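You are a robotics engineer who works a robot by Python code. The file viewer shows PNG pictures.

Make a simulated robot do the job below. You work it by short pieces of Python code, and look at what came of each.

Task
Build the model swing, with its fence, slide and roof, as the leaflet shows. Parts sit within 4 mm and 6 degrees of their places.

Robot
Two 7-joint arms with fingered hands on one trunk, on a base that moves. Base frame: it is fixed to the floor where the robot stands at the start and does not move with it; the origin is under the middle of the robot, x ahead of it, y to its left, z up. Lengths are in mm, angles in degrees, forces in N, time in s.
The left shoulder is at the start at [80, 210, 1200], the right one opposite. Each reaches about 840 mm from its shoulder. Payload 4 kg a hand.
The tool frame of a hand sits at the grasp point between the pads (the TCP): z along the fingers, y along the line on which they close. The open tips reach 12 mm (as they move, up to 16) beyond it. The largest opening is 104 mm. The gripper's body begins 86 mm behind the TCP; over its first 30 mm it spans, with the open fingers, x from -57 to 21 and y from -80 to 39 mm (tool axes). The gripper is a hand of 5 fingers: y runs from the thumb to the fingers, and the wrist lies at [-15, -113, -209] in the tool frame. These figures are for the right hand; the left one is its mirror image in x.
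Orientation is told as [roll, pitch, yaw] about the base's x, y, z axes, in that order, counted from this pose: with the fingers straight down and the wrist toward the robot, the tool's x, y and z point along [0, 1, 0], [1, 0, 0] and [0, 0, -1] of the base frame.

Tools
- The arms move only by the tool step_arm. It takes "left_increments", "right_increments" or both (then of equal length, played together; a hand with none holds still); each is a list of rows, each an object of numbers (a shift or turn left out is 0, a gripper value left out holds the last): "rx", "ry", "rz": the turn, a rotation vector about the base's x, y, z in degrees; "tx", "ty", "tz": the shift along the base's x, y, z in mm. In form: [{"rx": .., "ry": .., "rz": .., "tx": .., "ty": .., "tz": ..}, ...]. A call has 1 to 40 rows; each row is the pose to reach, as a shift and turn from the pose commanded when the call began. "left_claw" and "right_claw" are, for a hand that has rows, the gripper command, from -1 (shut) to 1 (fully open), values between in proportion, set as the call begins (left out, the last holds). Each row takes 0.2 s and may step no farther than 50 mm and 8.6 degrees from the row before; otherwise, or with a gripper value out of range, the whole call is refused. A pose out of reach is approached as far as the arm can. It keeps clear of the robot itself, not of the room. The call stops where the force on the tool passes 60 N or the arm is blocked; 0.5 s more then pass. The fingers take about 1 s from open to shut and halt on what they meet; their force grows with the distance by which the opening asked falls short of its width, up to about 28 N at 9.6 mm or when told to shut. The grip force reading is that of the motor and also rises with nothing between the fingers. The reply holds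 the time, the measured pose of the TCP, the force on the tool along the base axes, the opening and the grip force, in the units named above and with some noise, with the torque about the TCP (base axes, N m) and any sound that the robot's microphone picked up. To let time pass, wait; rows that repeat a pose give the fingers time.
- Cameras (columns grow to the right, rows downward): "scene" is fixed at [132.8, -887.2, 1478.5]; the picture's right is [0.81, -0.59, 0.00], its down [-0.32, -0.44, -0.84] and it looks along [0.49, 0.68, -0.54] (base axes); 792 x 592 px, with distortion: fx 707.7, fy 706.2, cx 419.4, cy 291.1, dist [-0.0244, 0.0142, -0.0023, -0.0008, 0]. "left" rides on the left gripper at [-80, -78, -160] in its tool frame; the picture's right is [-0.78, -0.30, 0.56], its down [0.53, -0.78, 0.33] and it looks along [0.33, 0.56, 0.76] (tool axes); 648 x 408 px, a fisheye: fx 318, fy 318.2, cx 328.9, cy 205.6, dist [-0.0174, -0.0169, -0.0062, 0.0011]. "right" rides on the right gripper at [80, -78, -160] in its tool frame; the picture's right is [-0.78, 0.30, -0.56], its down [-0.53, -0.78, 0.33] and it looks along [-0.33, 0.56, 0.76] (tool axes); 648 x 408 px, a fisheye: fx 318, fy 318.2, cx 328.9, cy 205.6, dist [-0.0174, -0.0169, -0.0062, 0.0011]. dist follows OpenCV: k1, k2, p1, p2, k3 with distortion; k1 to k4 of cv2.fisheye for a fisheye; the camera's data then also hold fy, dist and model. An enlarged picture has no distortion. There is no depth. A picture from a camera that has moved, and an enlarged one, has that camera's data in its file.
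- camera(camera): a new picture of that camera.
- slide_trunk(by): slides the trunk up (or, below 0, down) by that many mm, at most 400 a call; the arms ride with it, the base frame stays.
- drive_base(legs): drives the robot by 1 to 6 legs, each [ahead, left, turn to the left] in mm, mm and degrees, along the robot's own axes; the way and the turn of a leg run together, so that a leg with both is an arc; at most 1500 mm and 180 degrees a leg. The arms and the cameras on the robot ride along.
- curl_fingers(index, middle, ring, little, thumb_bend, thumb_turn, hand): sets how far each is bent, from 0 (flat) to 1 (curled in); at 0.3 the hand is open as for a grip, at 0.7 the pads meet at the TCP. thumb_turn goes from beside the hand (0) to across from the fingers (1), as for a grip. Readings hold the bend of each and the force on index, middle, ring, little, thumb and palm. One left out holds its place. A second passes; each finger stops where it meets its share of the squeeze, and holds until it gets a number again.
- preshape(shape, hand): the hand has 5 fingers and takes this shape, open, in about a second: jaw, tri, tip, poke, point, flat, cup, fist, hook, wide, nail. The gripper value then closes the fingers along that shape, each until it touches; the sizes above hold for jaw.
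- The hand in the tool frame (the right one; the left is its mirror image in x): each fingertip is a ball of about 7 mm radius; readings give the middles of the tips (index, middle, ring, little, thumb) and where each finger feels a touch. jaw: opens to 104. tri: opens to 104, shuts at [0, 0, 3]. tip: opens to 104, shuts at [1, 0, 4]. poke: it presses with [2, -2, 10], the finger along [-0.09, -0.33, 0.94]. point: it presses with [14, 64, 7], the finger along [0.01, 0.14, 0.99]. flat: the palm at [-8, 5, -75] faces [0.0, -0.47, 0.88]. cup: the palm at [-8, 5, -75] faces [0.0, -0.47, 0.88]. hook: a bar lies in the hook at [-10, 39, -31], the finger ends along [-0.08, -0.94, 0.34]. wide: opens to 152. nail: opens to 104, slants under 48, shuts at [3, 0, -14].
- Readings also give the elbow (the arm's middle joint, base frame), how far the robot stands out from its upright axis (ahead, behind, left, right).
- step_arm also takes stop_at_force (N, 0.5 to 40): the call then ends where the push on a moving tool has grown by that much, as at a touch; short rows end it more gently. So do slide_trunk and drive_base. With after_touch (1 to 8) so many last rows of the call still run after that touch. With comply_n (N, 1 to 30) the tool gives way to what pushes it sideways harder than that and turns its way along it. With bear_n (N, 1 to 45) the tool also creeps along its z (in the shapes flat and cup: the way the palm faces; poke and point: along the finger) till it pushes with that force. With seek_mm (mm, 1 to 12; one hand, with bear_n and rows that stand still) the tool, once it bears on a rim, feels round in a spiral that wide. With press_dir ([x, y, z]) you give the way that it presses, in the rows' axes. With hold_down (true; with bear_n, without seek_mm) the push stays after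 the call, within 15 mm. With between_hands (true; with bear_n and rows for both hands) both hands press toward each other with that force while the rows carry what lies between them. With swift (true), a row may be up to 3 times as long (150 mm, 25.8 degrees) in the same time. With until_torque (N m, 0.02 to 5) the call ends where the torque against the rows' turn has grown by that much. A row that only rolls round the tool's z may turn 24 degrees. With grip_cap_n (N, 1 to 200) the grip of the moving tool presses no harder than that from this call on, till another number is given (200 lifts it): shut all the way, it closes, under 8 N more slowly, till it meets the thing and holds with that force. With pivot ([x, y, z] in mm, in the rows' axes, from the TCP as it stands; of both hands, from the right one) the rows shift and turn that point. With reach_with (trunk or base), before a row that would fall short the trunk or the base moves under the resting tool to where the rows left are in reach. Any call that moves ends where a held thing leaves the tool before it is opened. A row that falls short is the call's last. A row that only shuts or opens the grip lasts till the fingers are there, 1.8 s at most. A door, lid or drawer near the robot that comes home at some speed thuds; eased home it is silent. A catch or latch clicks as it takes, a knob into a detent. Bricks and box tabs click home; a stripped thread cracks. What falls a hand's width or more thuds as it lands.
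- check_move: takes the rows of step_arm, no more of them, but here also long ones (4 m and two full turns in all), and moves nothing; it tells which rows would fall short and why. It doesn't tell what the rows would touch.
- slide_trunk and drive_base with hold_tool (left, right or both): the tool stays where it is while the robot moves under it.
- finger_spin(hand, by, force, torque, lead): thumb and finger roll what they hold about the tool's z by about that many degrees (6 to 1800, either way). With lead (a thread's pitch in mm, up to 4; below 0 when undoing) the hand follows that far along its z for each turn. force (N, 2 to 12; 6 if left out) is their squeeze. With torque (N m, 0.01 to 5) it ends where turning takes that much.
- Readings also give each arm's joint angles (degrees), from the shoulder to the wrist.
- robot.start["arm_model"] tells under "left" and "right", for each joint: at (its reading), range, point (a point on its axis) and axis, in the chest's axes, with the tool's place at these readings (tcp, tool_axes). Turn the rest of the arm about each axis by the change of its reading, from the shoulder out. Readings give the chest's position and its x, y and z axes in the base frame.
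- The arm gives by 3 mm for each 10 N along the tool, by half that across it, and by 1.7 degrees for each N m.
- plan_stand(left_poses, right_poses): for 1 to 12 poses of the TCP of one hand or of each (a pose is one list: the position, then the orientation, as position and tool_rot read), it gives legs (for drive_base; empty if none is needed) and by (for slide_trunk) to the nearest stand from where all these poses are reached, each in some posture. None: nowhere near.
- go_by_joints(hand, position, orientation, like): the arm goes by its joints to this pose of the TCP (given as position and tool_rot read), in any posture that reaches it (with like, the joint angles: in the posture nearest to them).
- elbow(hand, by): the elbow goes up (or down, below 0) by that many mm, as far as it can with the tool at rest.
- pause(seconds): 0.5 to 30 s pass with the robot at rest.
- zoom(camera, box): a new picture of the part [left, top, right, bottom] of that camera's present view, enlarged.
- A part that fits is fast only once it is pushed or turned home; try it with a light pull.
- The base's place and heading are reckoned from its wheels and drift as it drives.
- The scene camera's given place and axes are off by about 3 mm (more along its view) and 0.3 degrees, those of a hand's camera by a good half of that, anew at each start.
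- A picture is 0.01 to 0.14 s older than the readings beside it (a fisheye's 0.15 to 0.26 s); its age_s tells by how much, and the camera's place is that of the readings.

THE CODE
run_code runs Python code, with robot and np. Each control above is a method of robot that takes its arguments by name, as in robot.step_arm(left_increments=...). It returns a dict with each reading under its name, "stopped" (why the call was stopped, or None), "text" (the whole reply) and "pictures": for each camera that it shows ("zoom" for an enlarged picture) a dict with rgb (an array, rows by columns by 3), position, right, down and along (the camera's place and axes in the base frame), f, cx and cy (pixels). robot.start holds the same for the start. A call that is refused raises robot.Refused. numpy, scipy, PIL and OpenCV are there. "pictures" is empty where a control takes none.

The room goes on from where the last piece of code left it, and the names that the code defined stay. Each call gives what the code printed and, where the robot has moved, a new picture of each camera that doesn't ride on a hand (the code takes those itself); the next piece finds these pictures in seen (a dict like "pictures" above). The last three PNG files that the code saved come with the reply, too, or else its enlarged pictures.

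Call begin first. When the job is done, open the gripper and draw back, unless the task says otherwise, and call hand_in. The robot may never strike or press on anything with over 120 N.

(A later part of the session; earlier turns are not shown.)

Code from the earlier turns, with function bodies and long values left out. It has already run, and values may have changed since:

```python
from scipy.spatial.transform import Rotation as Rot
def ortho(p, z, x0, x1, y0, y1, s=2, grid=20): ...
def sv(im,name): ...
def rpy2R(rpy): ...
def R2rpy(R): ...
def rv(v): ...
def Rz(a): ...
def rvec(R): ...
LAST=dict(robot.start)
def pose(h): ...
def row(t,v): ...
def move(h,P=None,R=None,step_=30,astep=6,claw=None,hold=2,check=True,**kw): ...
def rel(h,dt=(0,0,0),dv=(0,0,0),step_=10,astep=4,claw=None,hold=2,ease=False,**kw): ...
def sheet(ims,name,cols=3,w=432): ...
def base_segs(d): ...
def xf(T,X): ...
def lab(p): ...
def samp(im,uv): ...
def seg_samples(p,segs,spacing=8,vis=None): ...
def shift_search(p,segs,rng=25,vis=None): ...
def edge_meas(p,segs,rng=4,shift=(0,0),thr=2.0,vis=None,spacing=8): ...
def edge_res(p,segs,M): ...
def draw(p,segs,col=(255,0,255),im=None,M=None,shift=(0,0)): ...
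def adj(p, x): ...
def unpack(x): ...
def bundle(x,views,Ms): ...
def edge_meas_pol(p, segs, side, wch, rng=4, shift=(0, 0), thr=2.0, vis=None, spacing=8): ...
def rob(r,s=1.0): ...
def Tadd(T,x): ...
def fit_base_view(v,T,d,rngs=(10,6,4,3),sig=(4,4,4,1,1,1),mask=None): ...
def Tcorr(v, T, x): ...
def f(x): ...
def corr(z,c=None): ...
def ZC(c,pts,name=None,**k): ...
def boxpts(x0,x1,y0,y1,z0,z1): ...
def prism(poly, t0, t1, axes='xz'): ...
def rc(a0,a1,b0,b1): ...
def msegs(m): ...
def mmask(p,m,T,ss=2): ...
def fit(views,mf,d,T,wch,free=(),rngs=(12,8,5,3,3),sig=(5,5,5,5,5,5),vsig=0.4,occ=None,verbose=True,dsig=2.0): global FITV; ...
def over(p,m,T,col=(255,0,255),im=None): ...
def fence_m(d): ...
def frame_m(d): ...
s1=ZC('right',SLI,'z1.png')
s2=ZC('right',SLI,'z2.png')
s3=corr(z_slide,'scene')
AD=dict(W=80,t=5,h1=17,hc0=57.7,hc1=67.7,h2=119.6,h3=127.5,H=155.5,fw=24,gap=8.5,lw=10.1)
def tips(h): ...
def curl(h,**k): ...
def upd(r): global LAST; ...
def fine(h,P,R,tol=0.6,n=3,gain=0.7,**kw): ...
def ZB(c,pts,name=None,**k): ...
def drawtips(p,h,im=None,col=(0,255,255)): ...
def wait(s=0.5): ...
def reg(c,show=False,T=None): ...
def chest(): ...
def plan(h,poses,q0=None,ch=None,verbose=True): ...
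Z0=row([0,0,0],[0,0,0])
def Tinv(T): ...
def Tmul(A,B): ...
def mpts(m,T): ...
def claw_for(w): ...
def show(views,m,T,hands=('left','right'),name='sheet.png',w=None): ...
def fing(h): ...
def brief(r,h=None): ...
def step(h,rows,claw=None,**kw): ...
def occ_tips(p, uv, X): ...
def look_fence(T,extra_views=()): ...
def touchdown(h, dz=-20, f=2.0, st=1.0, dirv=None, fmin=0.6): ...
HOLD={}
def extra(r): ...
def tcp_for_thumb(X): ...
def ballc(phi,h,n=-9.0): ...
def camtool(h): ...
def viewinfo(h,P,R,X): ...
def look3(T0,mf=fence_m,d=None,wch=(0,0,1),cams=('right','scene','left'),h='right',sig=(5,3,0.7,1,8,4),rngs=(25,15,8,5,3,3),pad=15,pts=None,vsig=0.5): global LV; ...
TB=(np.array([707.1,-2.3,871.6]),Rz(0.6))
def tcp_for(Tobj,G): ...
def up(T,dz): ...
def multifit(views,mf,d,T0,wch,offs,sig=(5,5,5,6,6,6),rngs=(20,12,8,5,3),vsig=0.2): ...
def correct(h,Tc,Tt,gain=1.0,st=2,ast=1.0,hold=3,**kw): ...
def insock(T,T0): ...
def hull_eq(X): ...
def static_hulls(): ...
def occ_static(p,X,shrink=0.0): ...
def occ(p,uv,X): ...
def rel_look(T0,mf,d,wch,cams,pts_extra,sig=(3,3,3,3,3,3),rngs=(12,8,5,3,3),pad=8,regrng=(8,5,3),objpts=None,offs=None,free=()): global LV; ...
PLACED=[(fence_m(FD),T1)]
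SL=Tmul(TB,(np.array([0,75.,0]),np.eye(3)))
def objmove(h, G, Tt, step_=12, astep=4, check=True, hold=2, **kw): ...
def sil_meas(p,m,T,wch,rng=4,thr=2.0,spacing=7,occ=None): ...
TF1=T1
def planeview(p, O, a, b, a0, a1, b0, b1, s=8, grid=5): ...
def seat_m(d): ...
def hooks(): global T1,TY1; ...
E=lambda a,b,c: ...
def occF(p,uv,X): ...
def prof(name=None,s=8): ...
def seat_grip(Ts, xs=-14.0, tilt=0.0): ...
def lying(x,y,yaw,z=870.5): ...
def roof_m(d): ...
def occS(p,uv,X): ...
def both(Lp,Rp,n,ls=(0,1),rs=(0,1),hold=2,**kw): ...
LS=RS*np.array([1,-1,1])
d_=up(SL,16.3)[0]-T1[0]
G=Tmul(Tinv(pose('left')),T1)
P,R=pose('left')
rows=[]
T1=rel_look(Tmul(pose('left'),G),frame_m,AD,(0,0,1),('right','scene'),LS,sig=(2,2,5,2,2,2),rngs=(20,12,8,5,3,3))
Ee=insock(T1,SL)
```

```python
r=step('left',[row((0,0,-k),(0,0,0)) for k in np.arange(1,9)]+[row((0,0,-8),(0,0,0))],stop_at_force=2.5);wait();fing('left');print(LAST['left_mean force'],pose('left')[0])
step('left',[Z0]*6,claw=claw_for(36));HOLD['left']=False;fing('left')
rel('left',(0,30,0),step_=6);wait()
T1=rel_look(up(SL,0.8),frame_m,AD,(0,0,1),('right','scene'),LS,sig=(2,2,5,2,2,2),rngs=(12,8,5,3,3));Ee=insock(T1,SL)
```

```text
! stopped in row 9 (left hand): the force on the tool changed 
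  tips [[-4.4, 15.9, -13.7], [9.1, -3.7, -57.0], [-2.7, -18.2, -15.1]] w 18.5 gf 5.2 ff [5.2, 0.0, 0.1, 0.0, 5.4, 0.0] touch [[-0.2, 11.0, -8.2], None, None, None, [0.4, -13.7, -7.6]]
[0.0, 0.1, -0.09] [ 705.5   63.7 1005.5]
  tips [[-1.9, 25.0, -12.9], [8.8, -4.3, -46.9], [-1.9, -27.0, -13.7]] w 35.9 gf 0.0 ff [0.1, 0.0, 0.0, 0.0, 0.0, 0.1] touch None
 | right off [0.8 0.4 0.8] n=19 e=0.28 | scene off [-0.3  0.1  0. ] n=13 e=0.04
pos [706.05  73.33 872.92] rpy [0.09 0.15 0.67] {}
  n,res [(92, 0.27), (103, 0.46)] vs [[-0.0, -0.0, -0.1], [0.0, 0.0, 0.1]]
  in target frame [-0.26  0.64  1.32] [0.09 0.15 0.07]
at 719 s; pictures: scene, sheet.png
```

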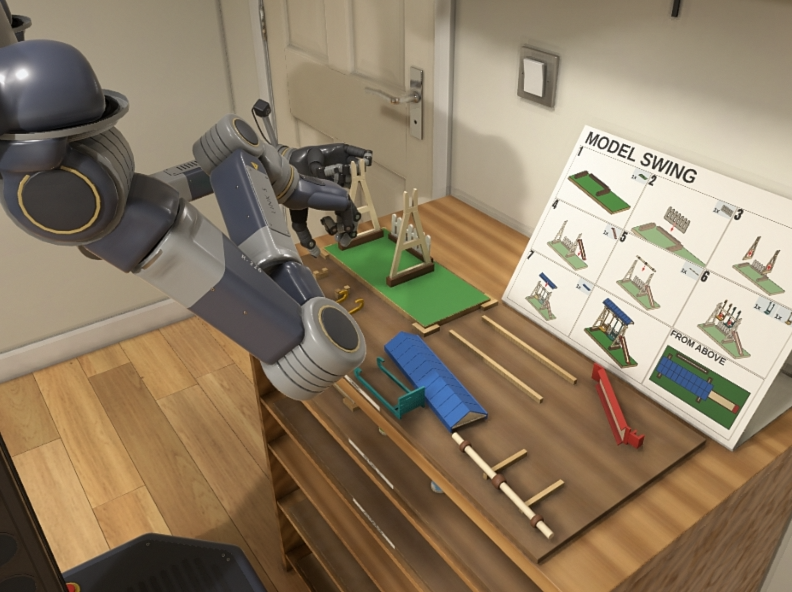

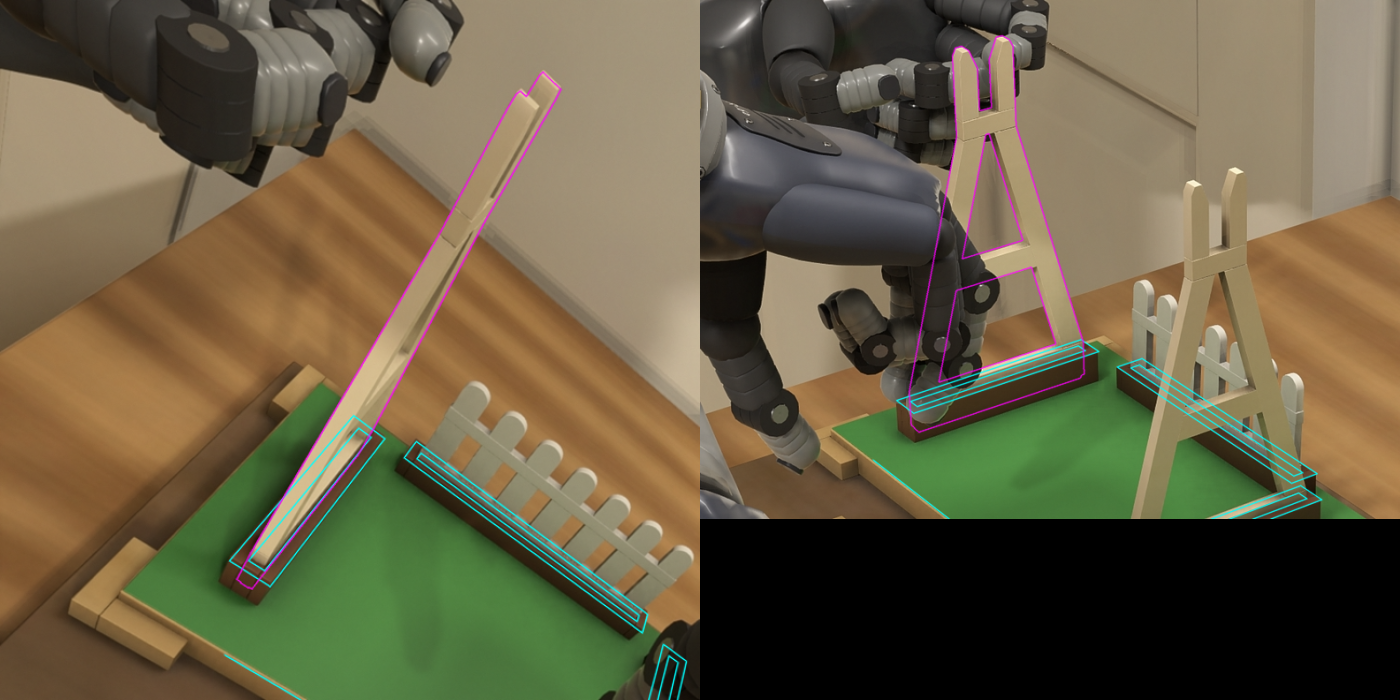

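```python
TF2=T1;PLACED.append((frame_m(AD),TF2));SH_=static_hulls()
rel('left',(-30,60,10),step_=20)
plan('left',[(np.array([560,200,1010.]),rpy2R([-45,0,0])),(np.array([540,200,1000.]),rpy2R([0,-10,0]))])
move('left',np.array([560,200,1010.]),rpy2R([-45,0,0]),step_=30);move('left',np.array([540,200,1000.]),rpy2R([0,-10,0]),step_=30)
upd(robot.preshape(shape='tri',hand='left'));step('left',[Z0]*5,claw=claw_for(30),grip_cap_n=200)
Xs=np.array([730,-485,874.])
V=[(np.array([690,-540,980.]),rpy2R([0,0,0])),(np.array([720,-500,960.]),rpy2R([0,-10,-30])),(np.array([640,-560,940.]),rpy2R([0,-30,10]))]
for P_,R_ in V: print(viewinfo('right',P_,R_,Xs))
plan('right',[(np.array([600,-300,1000.]),rpy2R([0,-8,0]))]+V)
sv(s1['rgb'],'v0.png');sv(s2['rgb'],'v1.png');sv(s3['rgb'],'v2.png')
```

```text
left [ 560.  200. 1010.] err 0.0 path 0.0 q [ 60.  18. -29. 118.  62. -98.  16.] margin 17.0 elbow [257. 281. 927.] wrist [ 446.  358. 1147.]
left [ 540.  200. 1000.] err 0.0 path 0.0 q [  51.   14.  -52.  140.    7. -101.   10.] margin 7.0 elbow [254. 269. 925.] wrist [ 392.  215. 1186.]
  pose error [-0.5  0.1  2. ] [-0.  -0.3 -0.3]
  pose error [ 0.5 -1.7 -1.4] [-0.2  -0.1   0.17]
(array([ 612., -460., 1140.]), np.float64(292.0), np.float64(225.0), np.float64(216.0))
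(array([ 669., -378., 1104.]), np.float64(260.0), np.float64(242.0), np.float64(286.0))
(array([ 481., -507., 1040.]), np.float64(300.0), np.float64(229.0), np.float64(202.0))
right [ 600. -300. 1000.] err 0.0 path 0.0 q [ 81.  47. -70. 122.  42. -82.  19.] margin 25.0 elbow [ 244. -424. 1012.] wrist [ 458. -315. 1191.]
right [ 690. -540.  980.] err 0.0 path 0.0 q [ 70.  67. -56.  62.  66. -71. -21.] margin 37.0 elbow [ 305. -469. 1094.] wrist [ 576. -555. 1189.]
right [ 720. -500.  960.] err 0.0 path 0.0 q [ 67.  55. -59.  80.  27. -66.  27.] margin 40.0 elbow [ 304. -434. 1038.] wrist [ 584. -439. 1146.]
right [ 640. -560.  940.] err 0.0 path 0.0 q [ 86.  45. -45.  66.  89. -63. -65.] margin 21.0 elbow [ 228. -410.  998.] wrist [ 443. -610. 1064.]
at 730 s; pictures: scene, v0.png, v1.png, v2.png
```

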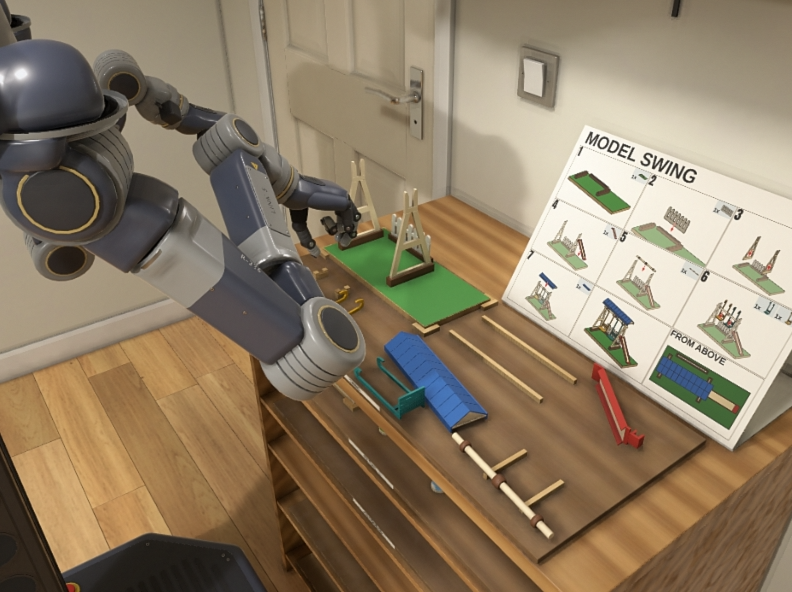

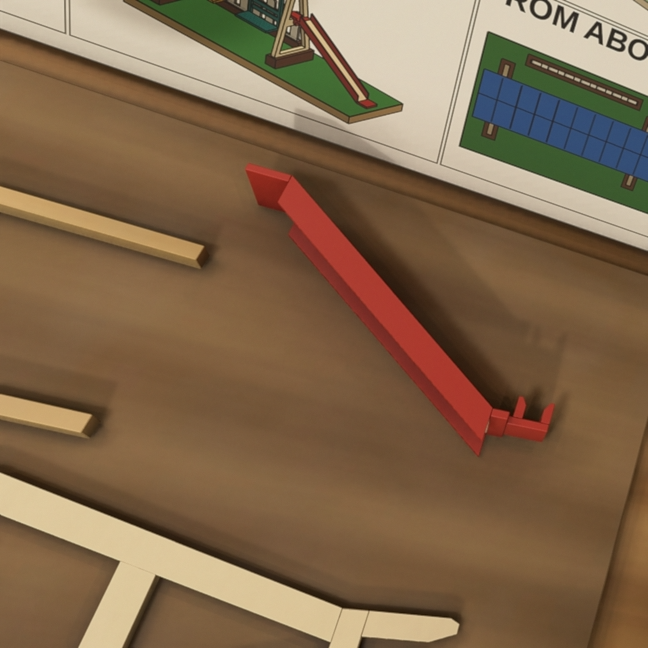

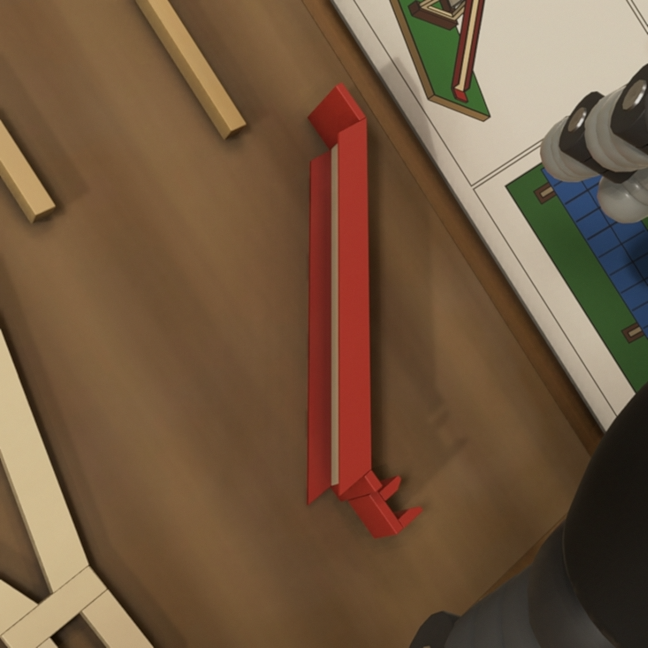

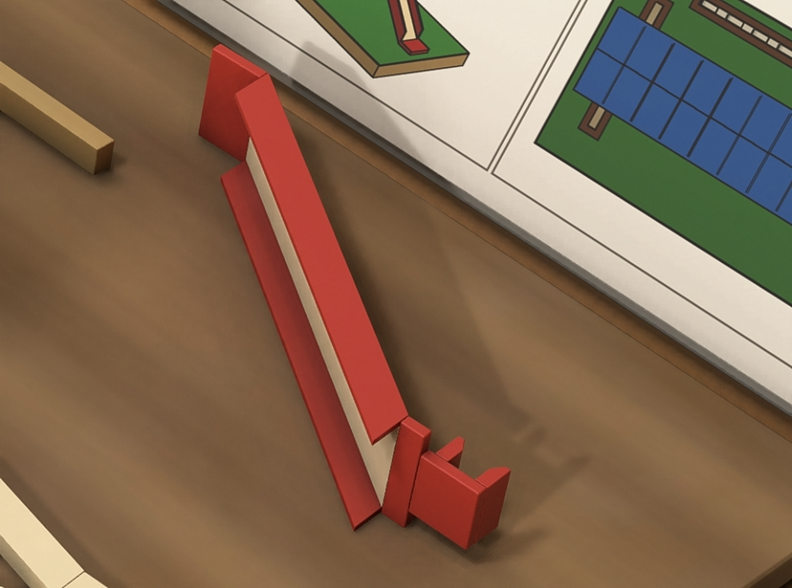

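```python
move('right',np.array([560,-120,990.]),rpy2R([0,-8,0]),step_=30)
move('right',np.array([600,-300,1000.]),rpy2R([0,-8,0]),step_=35)
sp=np.array([[x,y,z] for x,y in((775,-415),(765,-440),(690,-520),(700,-555),(725,-555)) for z in(860,890)],float)
SV=[]
for P_,R_ in V:
    move('right',P_,R_,step_=30);wait();wait();SV.append(ZC('right',sp,pad=8))
move('right',np.array([620,-330,1000.]),rpy2R([0,-25,-25]),step_=30);wait();wait();SV.append(ZC('right',sp,pad=8))
SV.append(ZC('scene',sp,pad=8))
sheet([v['rgb'] for v in SV],'sheet.png',3,640)
sv(ortho(SV[0],887,680,790,-565,-405,s=7,grid=10),'v0.png')
sv(ortho(SV[1],887,680,790,-565,-405,s=7,grid=10),'v1.png')
```

```text
pose error [-1.2  2.2 -0.3] [ 0.01  0.22 -0.02]
  pose error [ 0.6 -2.1  1.3] [-0.03  0.2  -0.5 ]
at 750 s; pictures: scene, sheet.png, v0.png, v1.png
```

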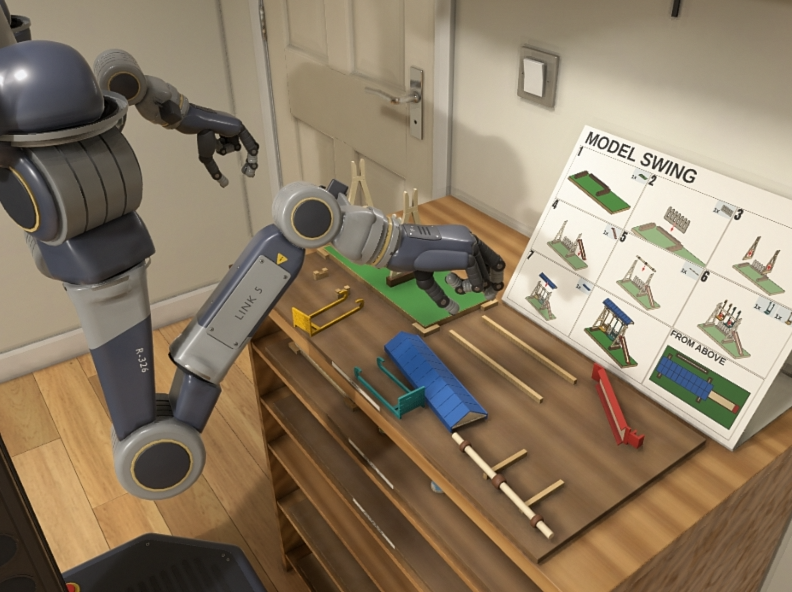

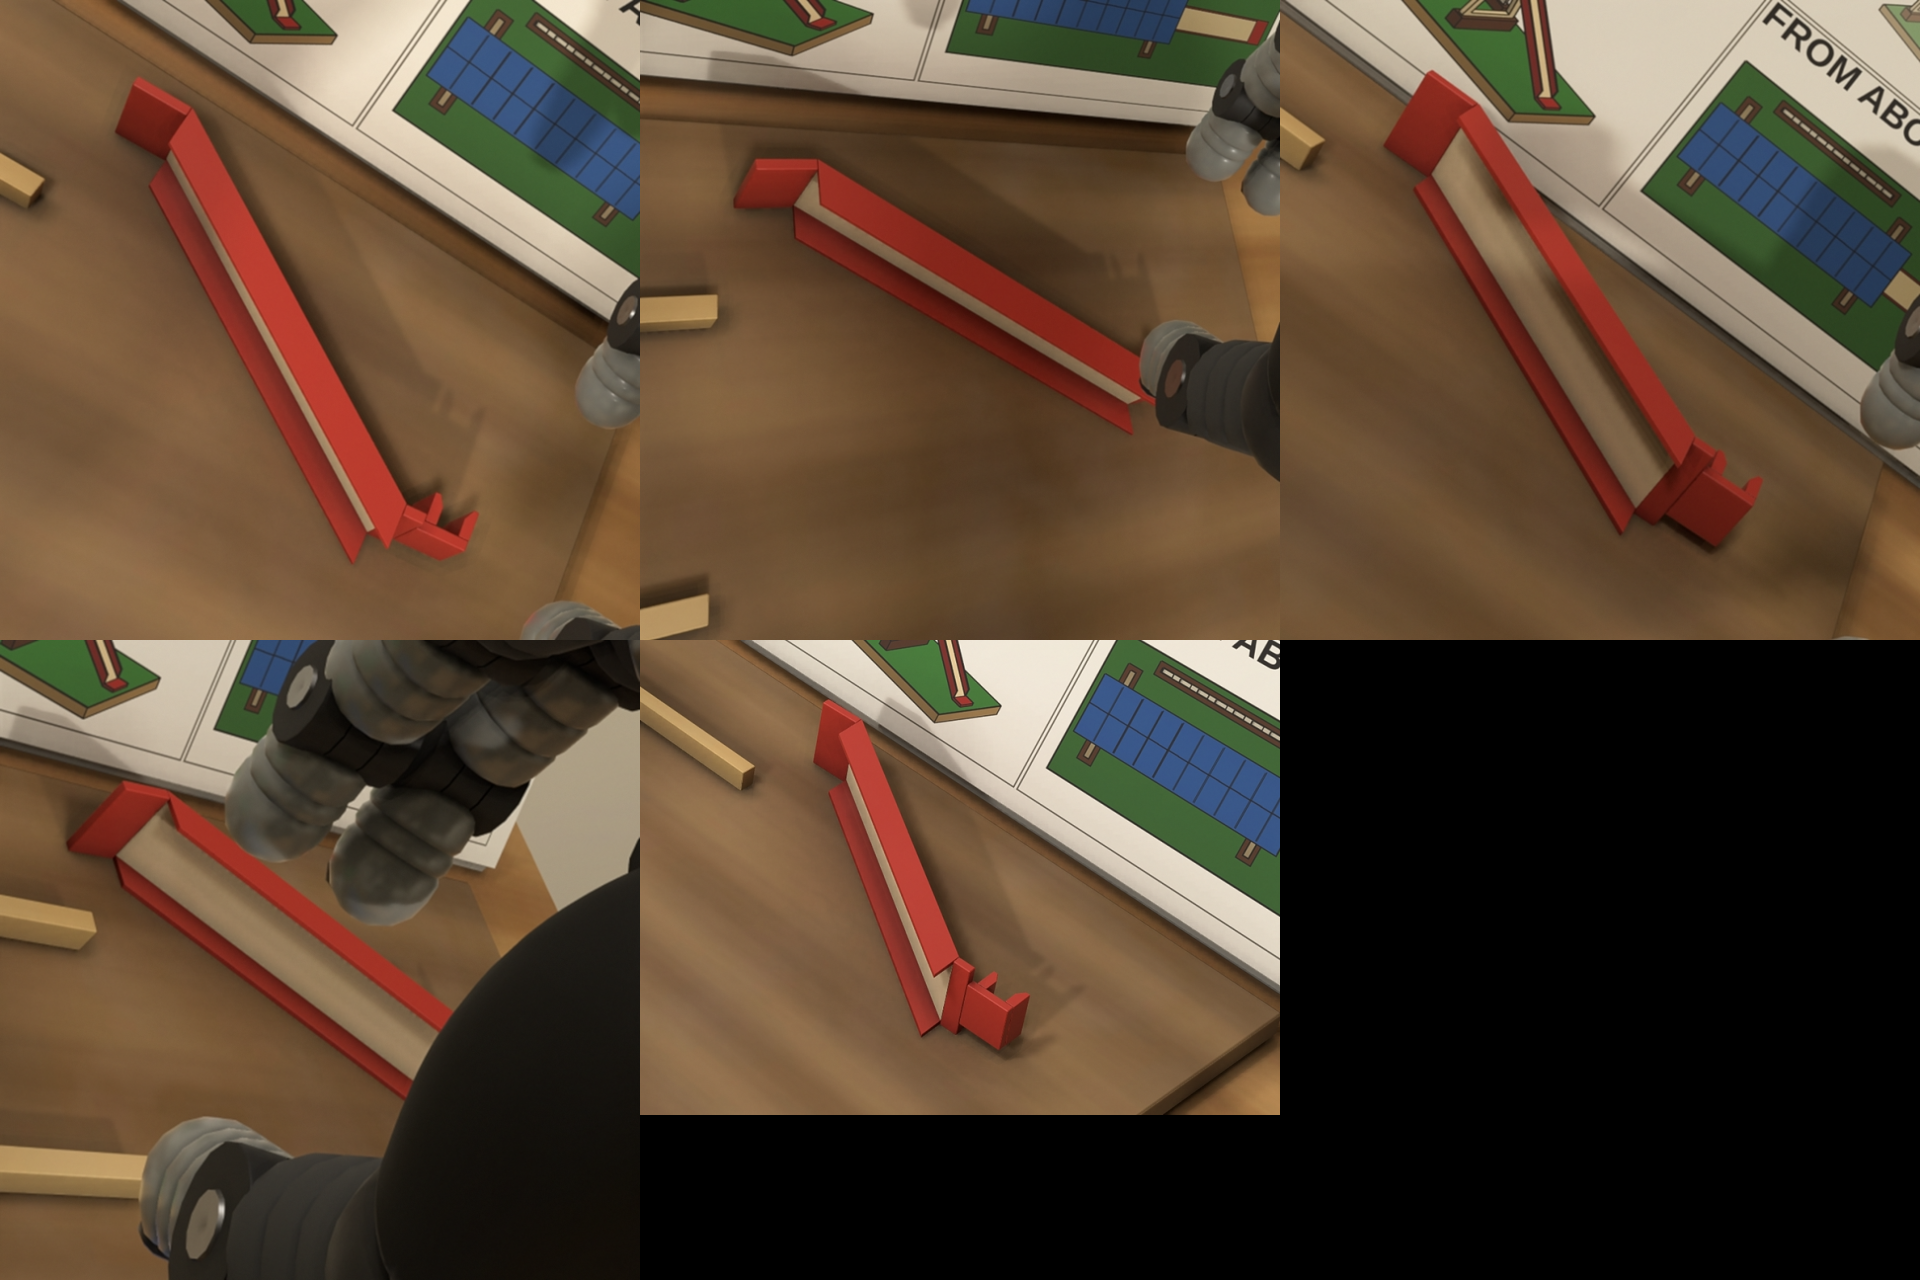

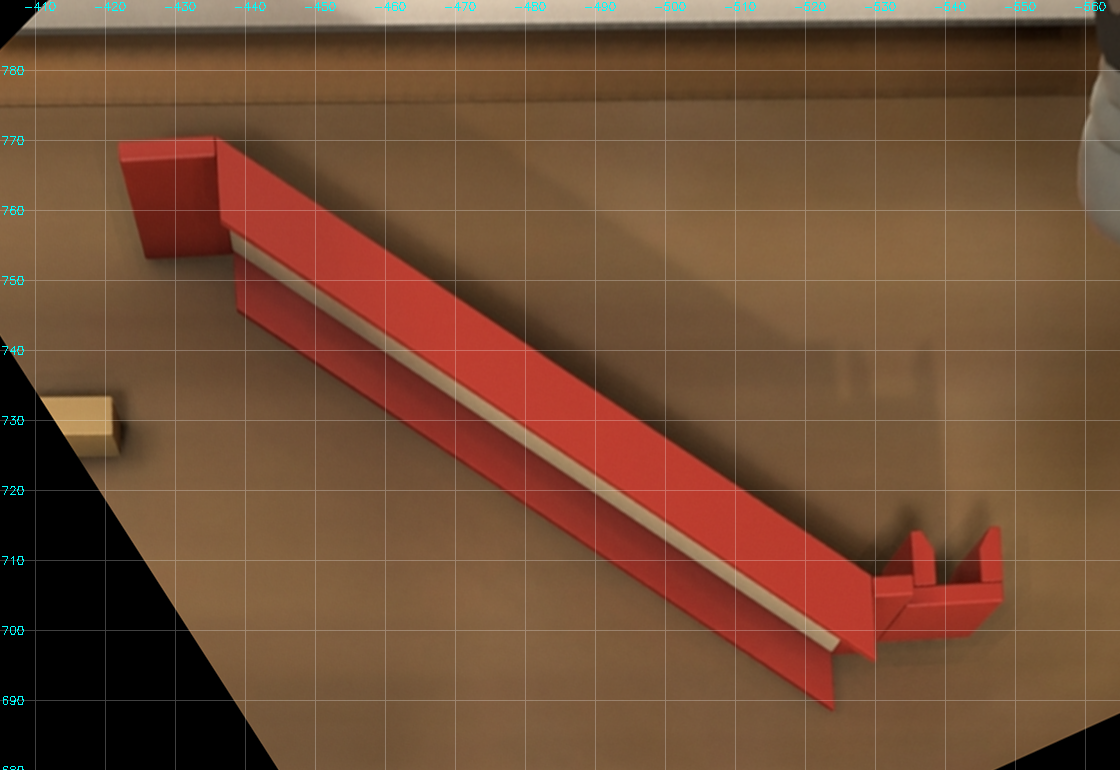

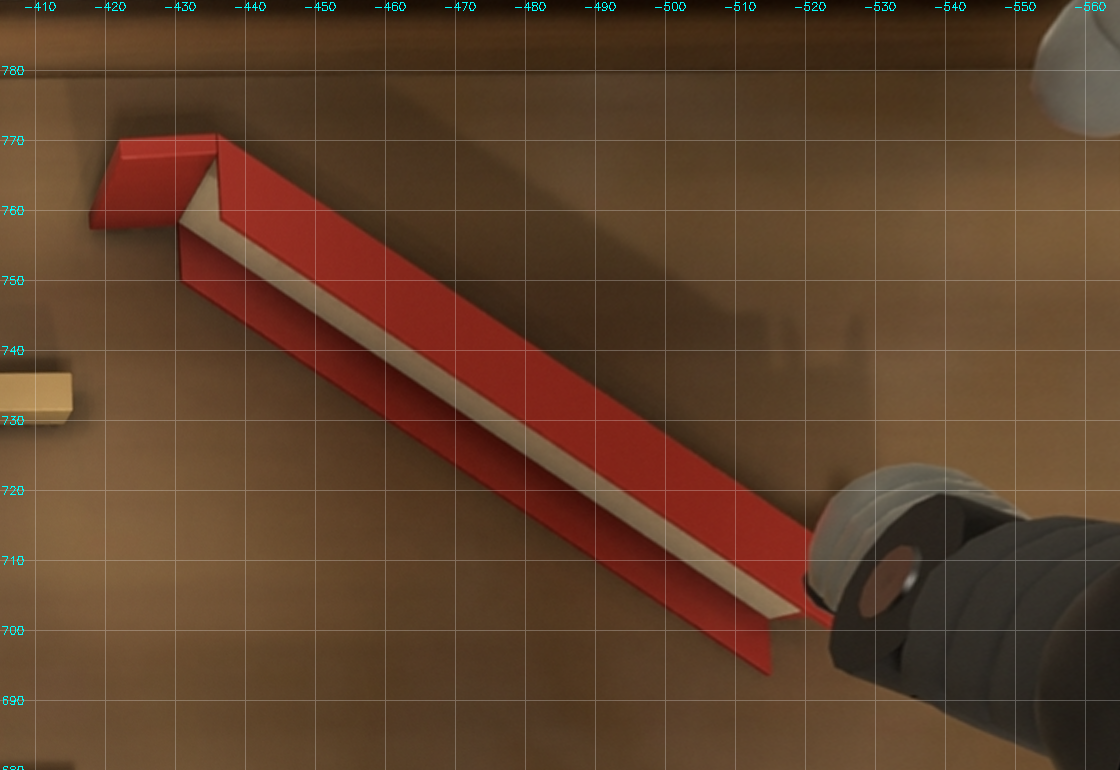

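```python
def slide_m(d):
    # origin: middle of the hook, at the underside of its bridge; foot toward -y
    W=d['W']/2;hw=d['hw']/2;g=d['gap']/2;pt=d['pt'];yb=-d['yb'];ya=yb-d['run'];za=-d['drop'];t=d['t'];m=[]
    m.append(prism([(ya,za),(yb,0),(yb,3),(ya,za+3)],-W,W,'yz'))
    for s in(1,-1): m.append(prism([(ya,za),(yb,0),(yb,d['rh']),(ya,za+d['rh'])],*sorted((s*W,s*(W-1.8))),'yz'))
    m.append(prism(rc(ya-d['fl'],ya,za,za+t),-W,W,'yz'))
    m.append(prism(rc(yb,-g-pt-0.3,0,t),-W,W,'yz'))
    m.append(prism(rc(-g-pt-0.3,g+pt,0,t),-hw,hw,'yz'))
    for s in(1,-1): m.append(prism([(s*g,0),(s*(g+pt),0),(s*(g+pt),-d['pl']),(s*(g+pt-1.2),-d['pl']),(s*g,-d['pl']+3)],-hw,hw,'yz'))
    return m
LD=dict(W=26.,hw=18.,gap=6.5,pt=3.,yb=13.,run=91.,drop=66.5,t=2.6,rh=12.,fl=14.,pl=8.)
RED=[1,-1,0]
Rs=np.array([[0,0,-1.],[0.04,-1,0],[-1,-0.04,0]]).T;u_,_,v_=np.linalg.svd(Rs);Rs=u_@v_
TS=(np.array([708.2,-543,874.]),Rs)
vsS=[SV[0],SV[1],SV[2],SV[4]]
TS,_=fit(vsS,slide_m,LD,TS,RED,rngs=(15,8,5),sig=(3,3,1,0.5,0.5,3),vsig=0.5,occ=occ)
for k in range(2): TS,LD=fit(vsS,slide_m,LD,TS,RED,free=tuple(LD),rngs=(5,4,3,3),sig=(3,3,1,0.3,0.3,3),vsig=0.5,occ=occ,dsig=1.5)
sheet([over(v,slide_m(LD),TS) for v in vsS],'sheet.png',2,800)
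```

```text
pos [ 708.16 -542.73  874.24] rpy [-179.87   89.63    2.72] {}
  n,res [(146, 0.44), (106, 0.43), (151, 0.93), (150, 0.35)] vs [[-0.1, 0.2, -0.3], [-0.6, 0.1, -0.2], [-0.0, -0.4, -0.3], [0.7, 0.1, 0.7]]
pos [ 708.46 -543.14  874.33] rpy [103.52  89.8  -74.04] {'W': 25.6, 'hw': 15.73, 'gap': 6.7, 'pt': 3.01, 'yb': 14.03, 'run': 90.73, 'drop': 66.68, 't': 3.04, 'rh': 12.05, 'fl': 14.05, 'pl': 7.97}
  n,res [(142, 0.19), (106, 0.21), (149, 0.17), (150, 0.17)] vs [[-0.1, 0.3, -0.1], [-0.4, 0.4, -0.2], [-0.2, -0.7, -0.4], [0.7, -0.0, 0.7]]
pos [ 708.4  -543.16  874.35] rpy [  59.26   89.81 -118.26] {'W': 25.6, 'hw': 15.73, 'gap': 6.72, 'pt': 3.0, 'yb': 14.03, 'run': 90.73, 'drop': 66.86, 't': 2.99, 'rh': 12.0, 'fl': 14.05, 'pl': 8.02}
  n,res [(143, 0.16), (106, 0.2), (149, 0.14), (149, 0.18)] vs [[-0.1, 0.3, -0.1], [-0.4, 0.4, -0.2], [-0.2, -0.7, -0.4], [0.8, -0.0, 0.7]]
at 750 s; pictures: sheet.png
```

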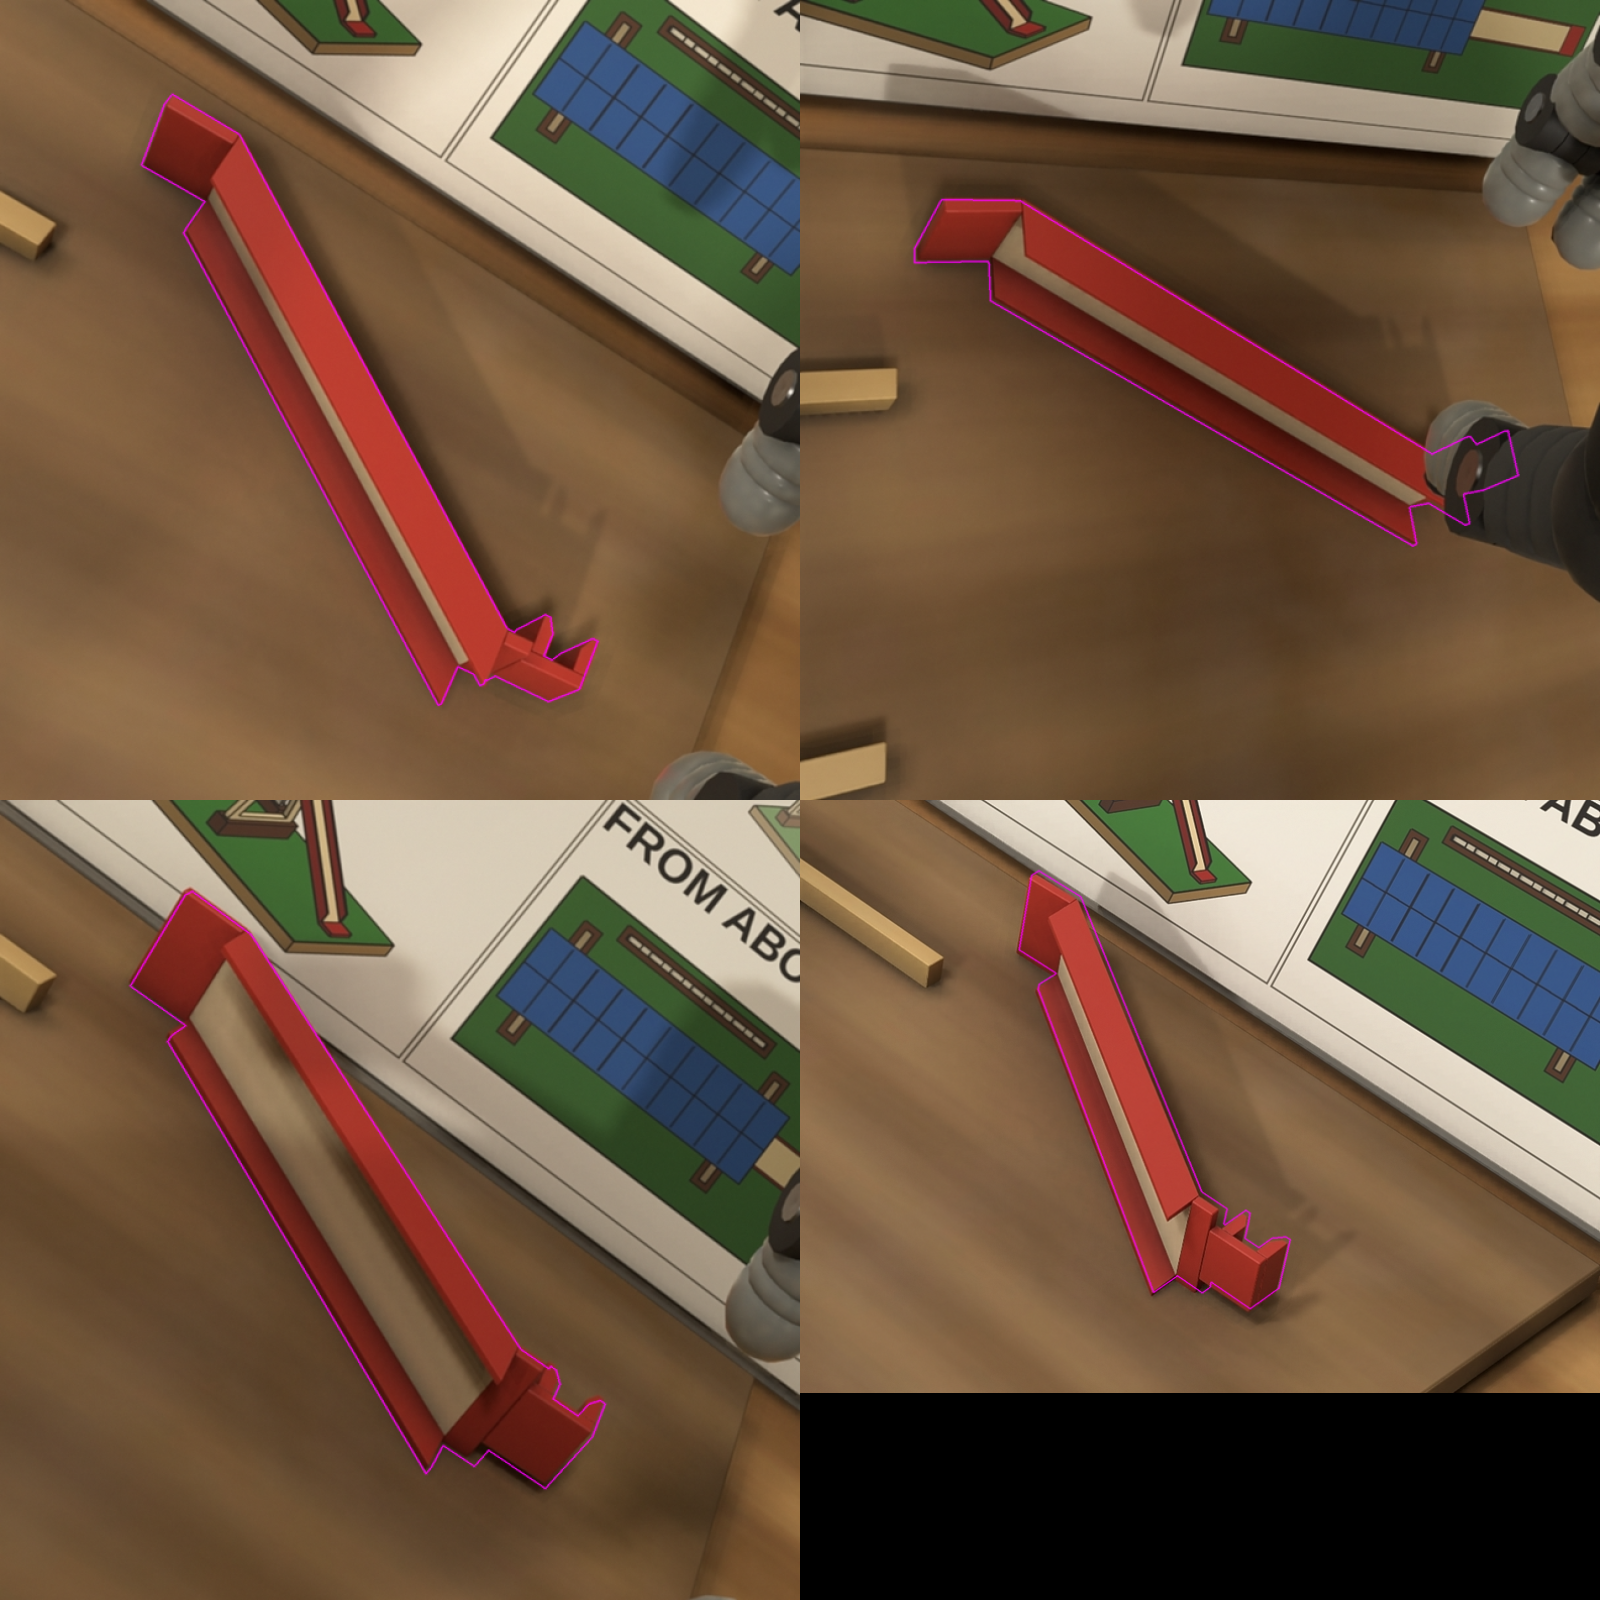

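```python
al=np.arctan2(LD['drop'],LD['run']);nL=np.array([0,-np.sin(al),np.cos(al)]);tL=np.array([0,np.cos(al),np.sin(al)]);AL=np.array([0,-LD['yb']-LD['run'],-LD['drop']]);xL=np.array([1.,0,0])
def sp_(t,s,x=0): return AL+t*tL+s*nL+x*xL
def Ga(t=66,x=0.5,psi=0):
    R=np.stack([np.cross(-nL,xL),-nL,xL],1)@Rot.from_euler('y',psi,degrees=True).as_matrix()
    return Tinv((sp_(t,1.2,x)-R[:,2]*4,R))
def Gb(t=64,s=5,lean=0,sg=1):
    R=np.stack([np.cross(sg*xL,-nL),sg*xL,-nL],1)@Rot.from_euler('y',lean,degrees=True).as_matrix()
    return Tinv((sp_(t,s)-R[:,2]*4.5,R))
def side_pose(c,theta,roll=0):
    # c: world place of the point t=66,s=0,x=0; theta: heading of -n
    R=np.stack([[0,0,-1.],[0,0,0],[0,0,0]],1);n=-np.array([np.cos(np.radians(theta)),np.sin(np.radians(theta)),0]);x=np.array([0,0,-1.]);t=np.cross(n,x)
    R=np.stack([x,t,n],1)@np.stack([xL,tL,nL],1).T
    R=rv(t*roll*np.sign(np.cross(t,n)[2]))@R
    return (np.asarray(c,float)-R@sp_(66,0),R)
print(np.linalg.det(side_pose([0,0,0],-34)[1]),xf(TS,sp_(66,0)),np.degrees(np.arctan2(*(-TS[1]@nL)[[1,0]])))
for psi in(0,20):
    G=Ga(psi=psi);p1=tcp_for(TS,G);print('psi',psi,p1[0],R2rpy(p1[1]))
    Tr_=side_pose([668,-472,885],-90,60);print((Tr_[1]@nL).round(2))
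    plan('right',[p1,tcp_for(side_pose([690,-472,890],-90),G),tcp_for(Tr_,G)])
Tback=side_pose([668,-472,870],-90,90)
TSF=(xf(TF1,np.array([0,0,AD['hc1']])),TB[1])
G=Gb(lean=0);p=tcp_for(Tback,G);print(p[0],R2rpy(p[1]));p2=tcp_for(TSF,G);print(p2[0],R2rpy(p2[1]))
plan('right',[(p[0]+[0,0,60],rpy2R([0,0,20])),p,p2])
```

```text
0.9999999999999999 [ 733.85 -490.39  874.16] -33.90637394158217
psi 0 [ 732.86 -489.71  877.66] [ -0.19  -0.02 -33.91]
[-0.    0.5   0.87]
right [ 733. -490.  878.] err 0.0 path 0.0 q [ 53.  48. -44.  66.  18. -68.  23.] margin 47.0 elbow [ 345. -389. 1007.] wrist [ 631. -438. 1087.]
right [ 690. -471.  894.] err 0.0 path 0.0 q [  39.   50.  -40.   64.   -7. -100.   80.] margin 15.0 elbow [ 389. -357. 1011.] wrist [ 675. -357. 1103.]
right [ 668. -474.  888.] err 0.0 path 0.0 q [ 44.  71. -13.  14.  29. -99.  50.] margin 12.0 elbow [ 423. -406. 1101.] wrist [ 653. -599. 1091.]
psi 20 [ 732.09 -490.85  877.42] [ 19.81  -0.02 -33.91]
[-0.    0.5   0.87]
right [ 732. -491.  877.] err 0.0 path 0.0 q [ 59.  45. -40.  64.  38. -61.  16.] margin 48.0 elbow [ 319. -392.  996.] wrist [ 590. -498. 1069.]
right [ 689. -471.  893.] err 0.0 path 0.0 q [ 47.  36. -38.  82. -12. -87.  86.] margin 28.0 elbow [ 328. -337.  964.] wrist [ 603. -357. 1085.]
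right [ 667. -474.  888.] err 0.0 path 0.0 q [  51.   52.  -12.   48.   36. -100.   67.] margin 15.0 elbow [ 363. -387. 1016.] wrist [ 581. -583. 1082.]
[ 670.  -472.   879.5] [ 0.  0. 90.]
[ 709.15 -136.04  918.94] [36.39  0.    0.6 ]
right [ 670. -472.  940.] err 0.0 path 0.0 q [ 66.  54. -44.  70.  61. -82. -40.] margin 33.0 elbow [ 308. -432. 1031.] wrist [ 568. -525. 1149.]
right [ 670. -472.  880.] err 4.5 path 4.5 q [  40.   77.  -46.    2.   75. -101. -129.] margin 0.0 elbow [ 438. -408. 1137.] wrist [ 679. -581. 1091.]
right [ 709. -136.  919.] err 0.0 path 0.0 q [ 38.  30. -40.  89.  47. -69.  18.] margin 46.0 elbow [ 327. -307.  951.] wrist [ 597. -274. 1078.]
at 750 s; pictures: none, as the robot has not moved
```

```python
GS=Ga(t=68,x=-0.7,psi=15);Pg,Rg=tcp_for(TS,GS);print(Pg,R2rpy(Rg))
move('right',np.array([690,-480,960.]),Rg,step_=30,claw=claw_for(27),grip_cap_n=200)
Ph=Pg+[0,0,26];move('right',Ph,Rg,step_=12);fine('right',Ph,Rg);wait();fing('right')
def stv(T,h='right'):
    t=xf(Tinv(T),tips(h)[[0,1,4]])-AL;print('  tips t,s,x',np.stack([t@tL,t@nL,t[:,0]],1).round(1).tolist())
T1=look3(TS,slide_m,LD,wch=RED,cams=('right','scene'),h='right',sig=(2,2,1,.5,.5,2),rngs=(8,5,3,3),pad=15);stv(T1)
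```

```text
[ 731.17 -492.23  878.73] [ 14.81  -0.02 -33.91]
  at [ 730.7 -492.8  905.3] [ 15.3   0.  -33.9] err [-0.47 -0.57  0.57]
  tips [[9.5, 20.4, 4.4], [-8.0, 20.7, 3.8], [-0.1, -22.5, 3.1]] w 28.8 gf 0.1 ff [0.0, 0.1, 0.0, 0.0, 0.0, 0.1] touch None
pos [ 707.74 -543.41  874.15] rpy [ -4.77  89.89 177.84] {}
  n,res [(87, 0.23), (98, 0.13)] vs [[-0.3, 0.1, -0.2], [0.3, -0.1, 0.3]]
  tips local [[-29.4, -45.6, -47.9], [-25.3, -31.7, -38.0], [-28.0, -63.4, -7.7]]
  tips t,s,x [[58.9, -19.9, -29.4], [75.9, -20.1, -25.3], [68.4, 23.1, -28.0]]
at 759 s; pictures: scene, sheet.png
```

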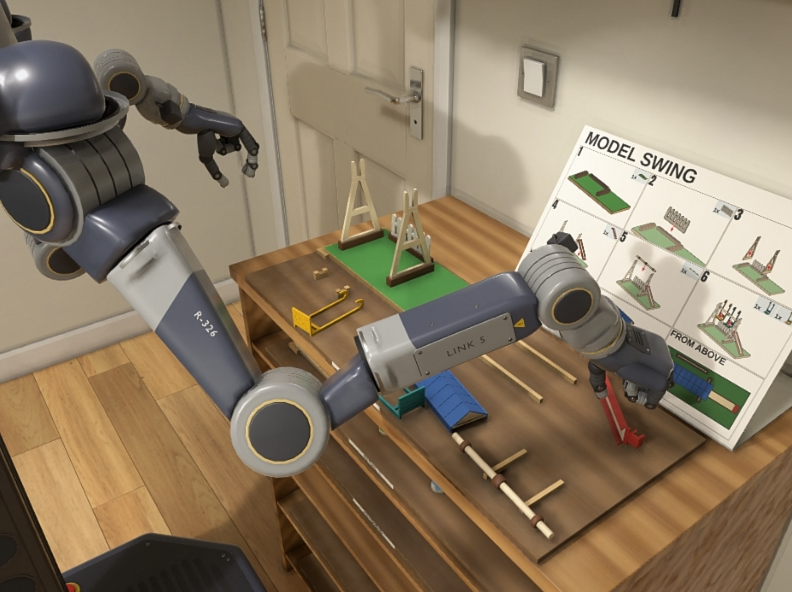

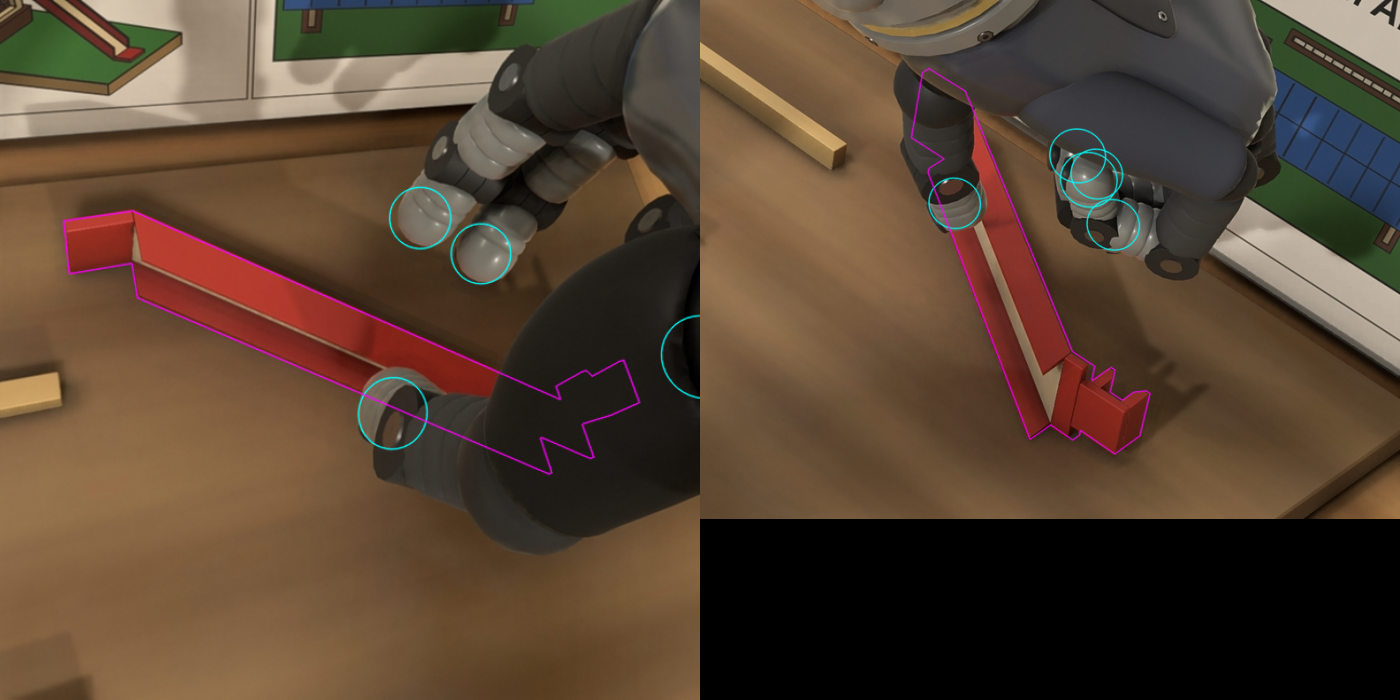

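```python
TS=T1;Pt=pose('right')[0]+[0,0,-27.3]
move('right',Pt,Rg,step_=4,stop_at_force=3);fine('right',Pt,Rg,n=1);wait();stv(TS)
r=step('right',[Z0]*9,claw=-1,grip_cap_n=4);print(r['stopped']);wait();fing('right');print(LAST['right_mean force'])
T1=look3(TS,slide_m,LD,wch=RED,cams=('right','scene'),h='right',sig=(3,3,3,5,5,5),rngs=(20,12,8,5,3,3),pad=15);stv(T1);print((T1[1]@nL).round(2),(T1[1]@tL).round(2))
```

```text
at [ 730.8 -492.9  877.9] [ 14.7   0.1 -34. ] err [-0.1  0.  -0. ]
  tips t,s,x [[59.0, -19.8, -2.0], [76.0, -20.1, 1.8], [68.4, 23.1, -0.9]]
None
  tips [[9.1, 2.6, 4.4], [-8.2, 3.5, 4.1], [0.4, -11.4, 3.0]] w 0.2 gf 4.0 ff [2.8, 2.6, 0.0, 0.1, 5.6, 0.0] touch [[9.8, -1.0, 1.3], [-8.9, -1.9, 4.0], None, None, [0.0, -5.8, 2.4]]
[-0.04, 0.54, -0.07]
pos [ 708.27 -542.69  872.4 ] rpy [-35.72  75.25 149.99] {}
  n,res [(76, 0.21), (61, 0.37)] vs [[-0.3, -0.0, -0.1], [0.3, -0.0, 0.2]]
  tips local [[-3.0, -53.8, -35.0], [1.0, -39.7, -25.8], [1.5, -55.6, -19.2]]
  tips t,s,x [[59.9, -4.6, -3.0], [76.8, -5.6, 1.0], [67.9, 9.2, 1.5]]
[-0.83  0.49  0.25] [-0.51 -0.86  0.  ]
at 766 s; pictures: scene, sheet.png
```

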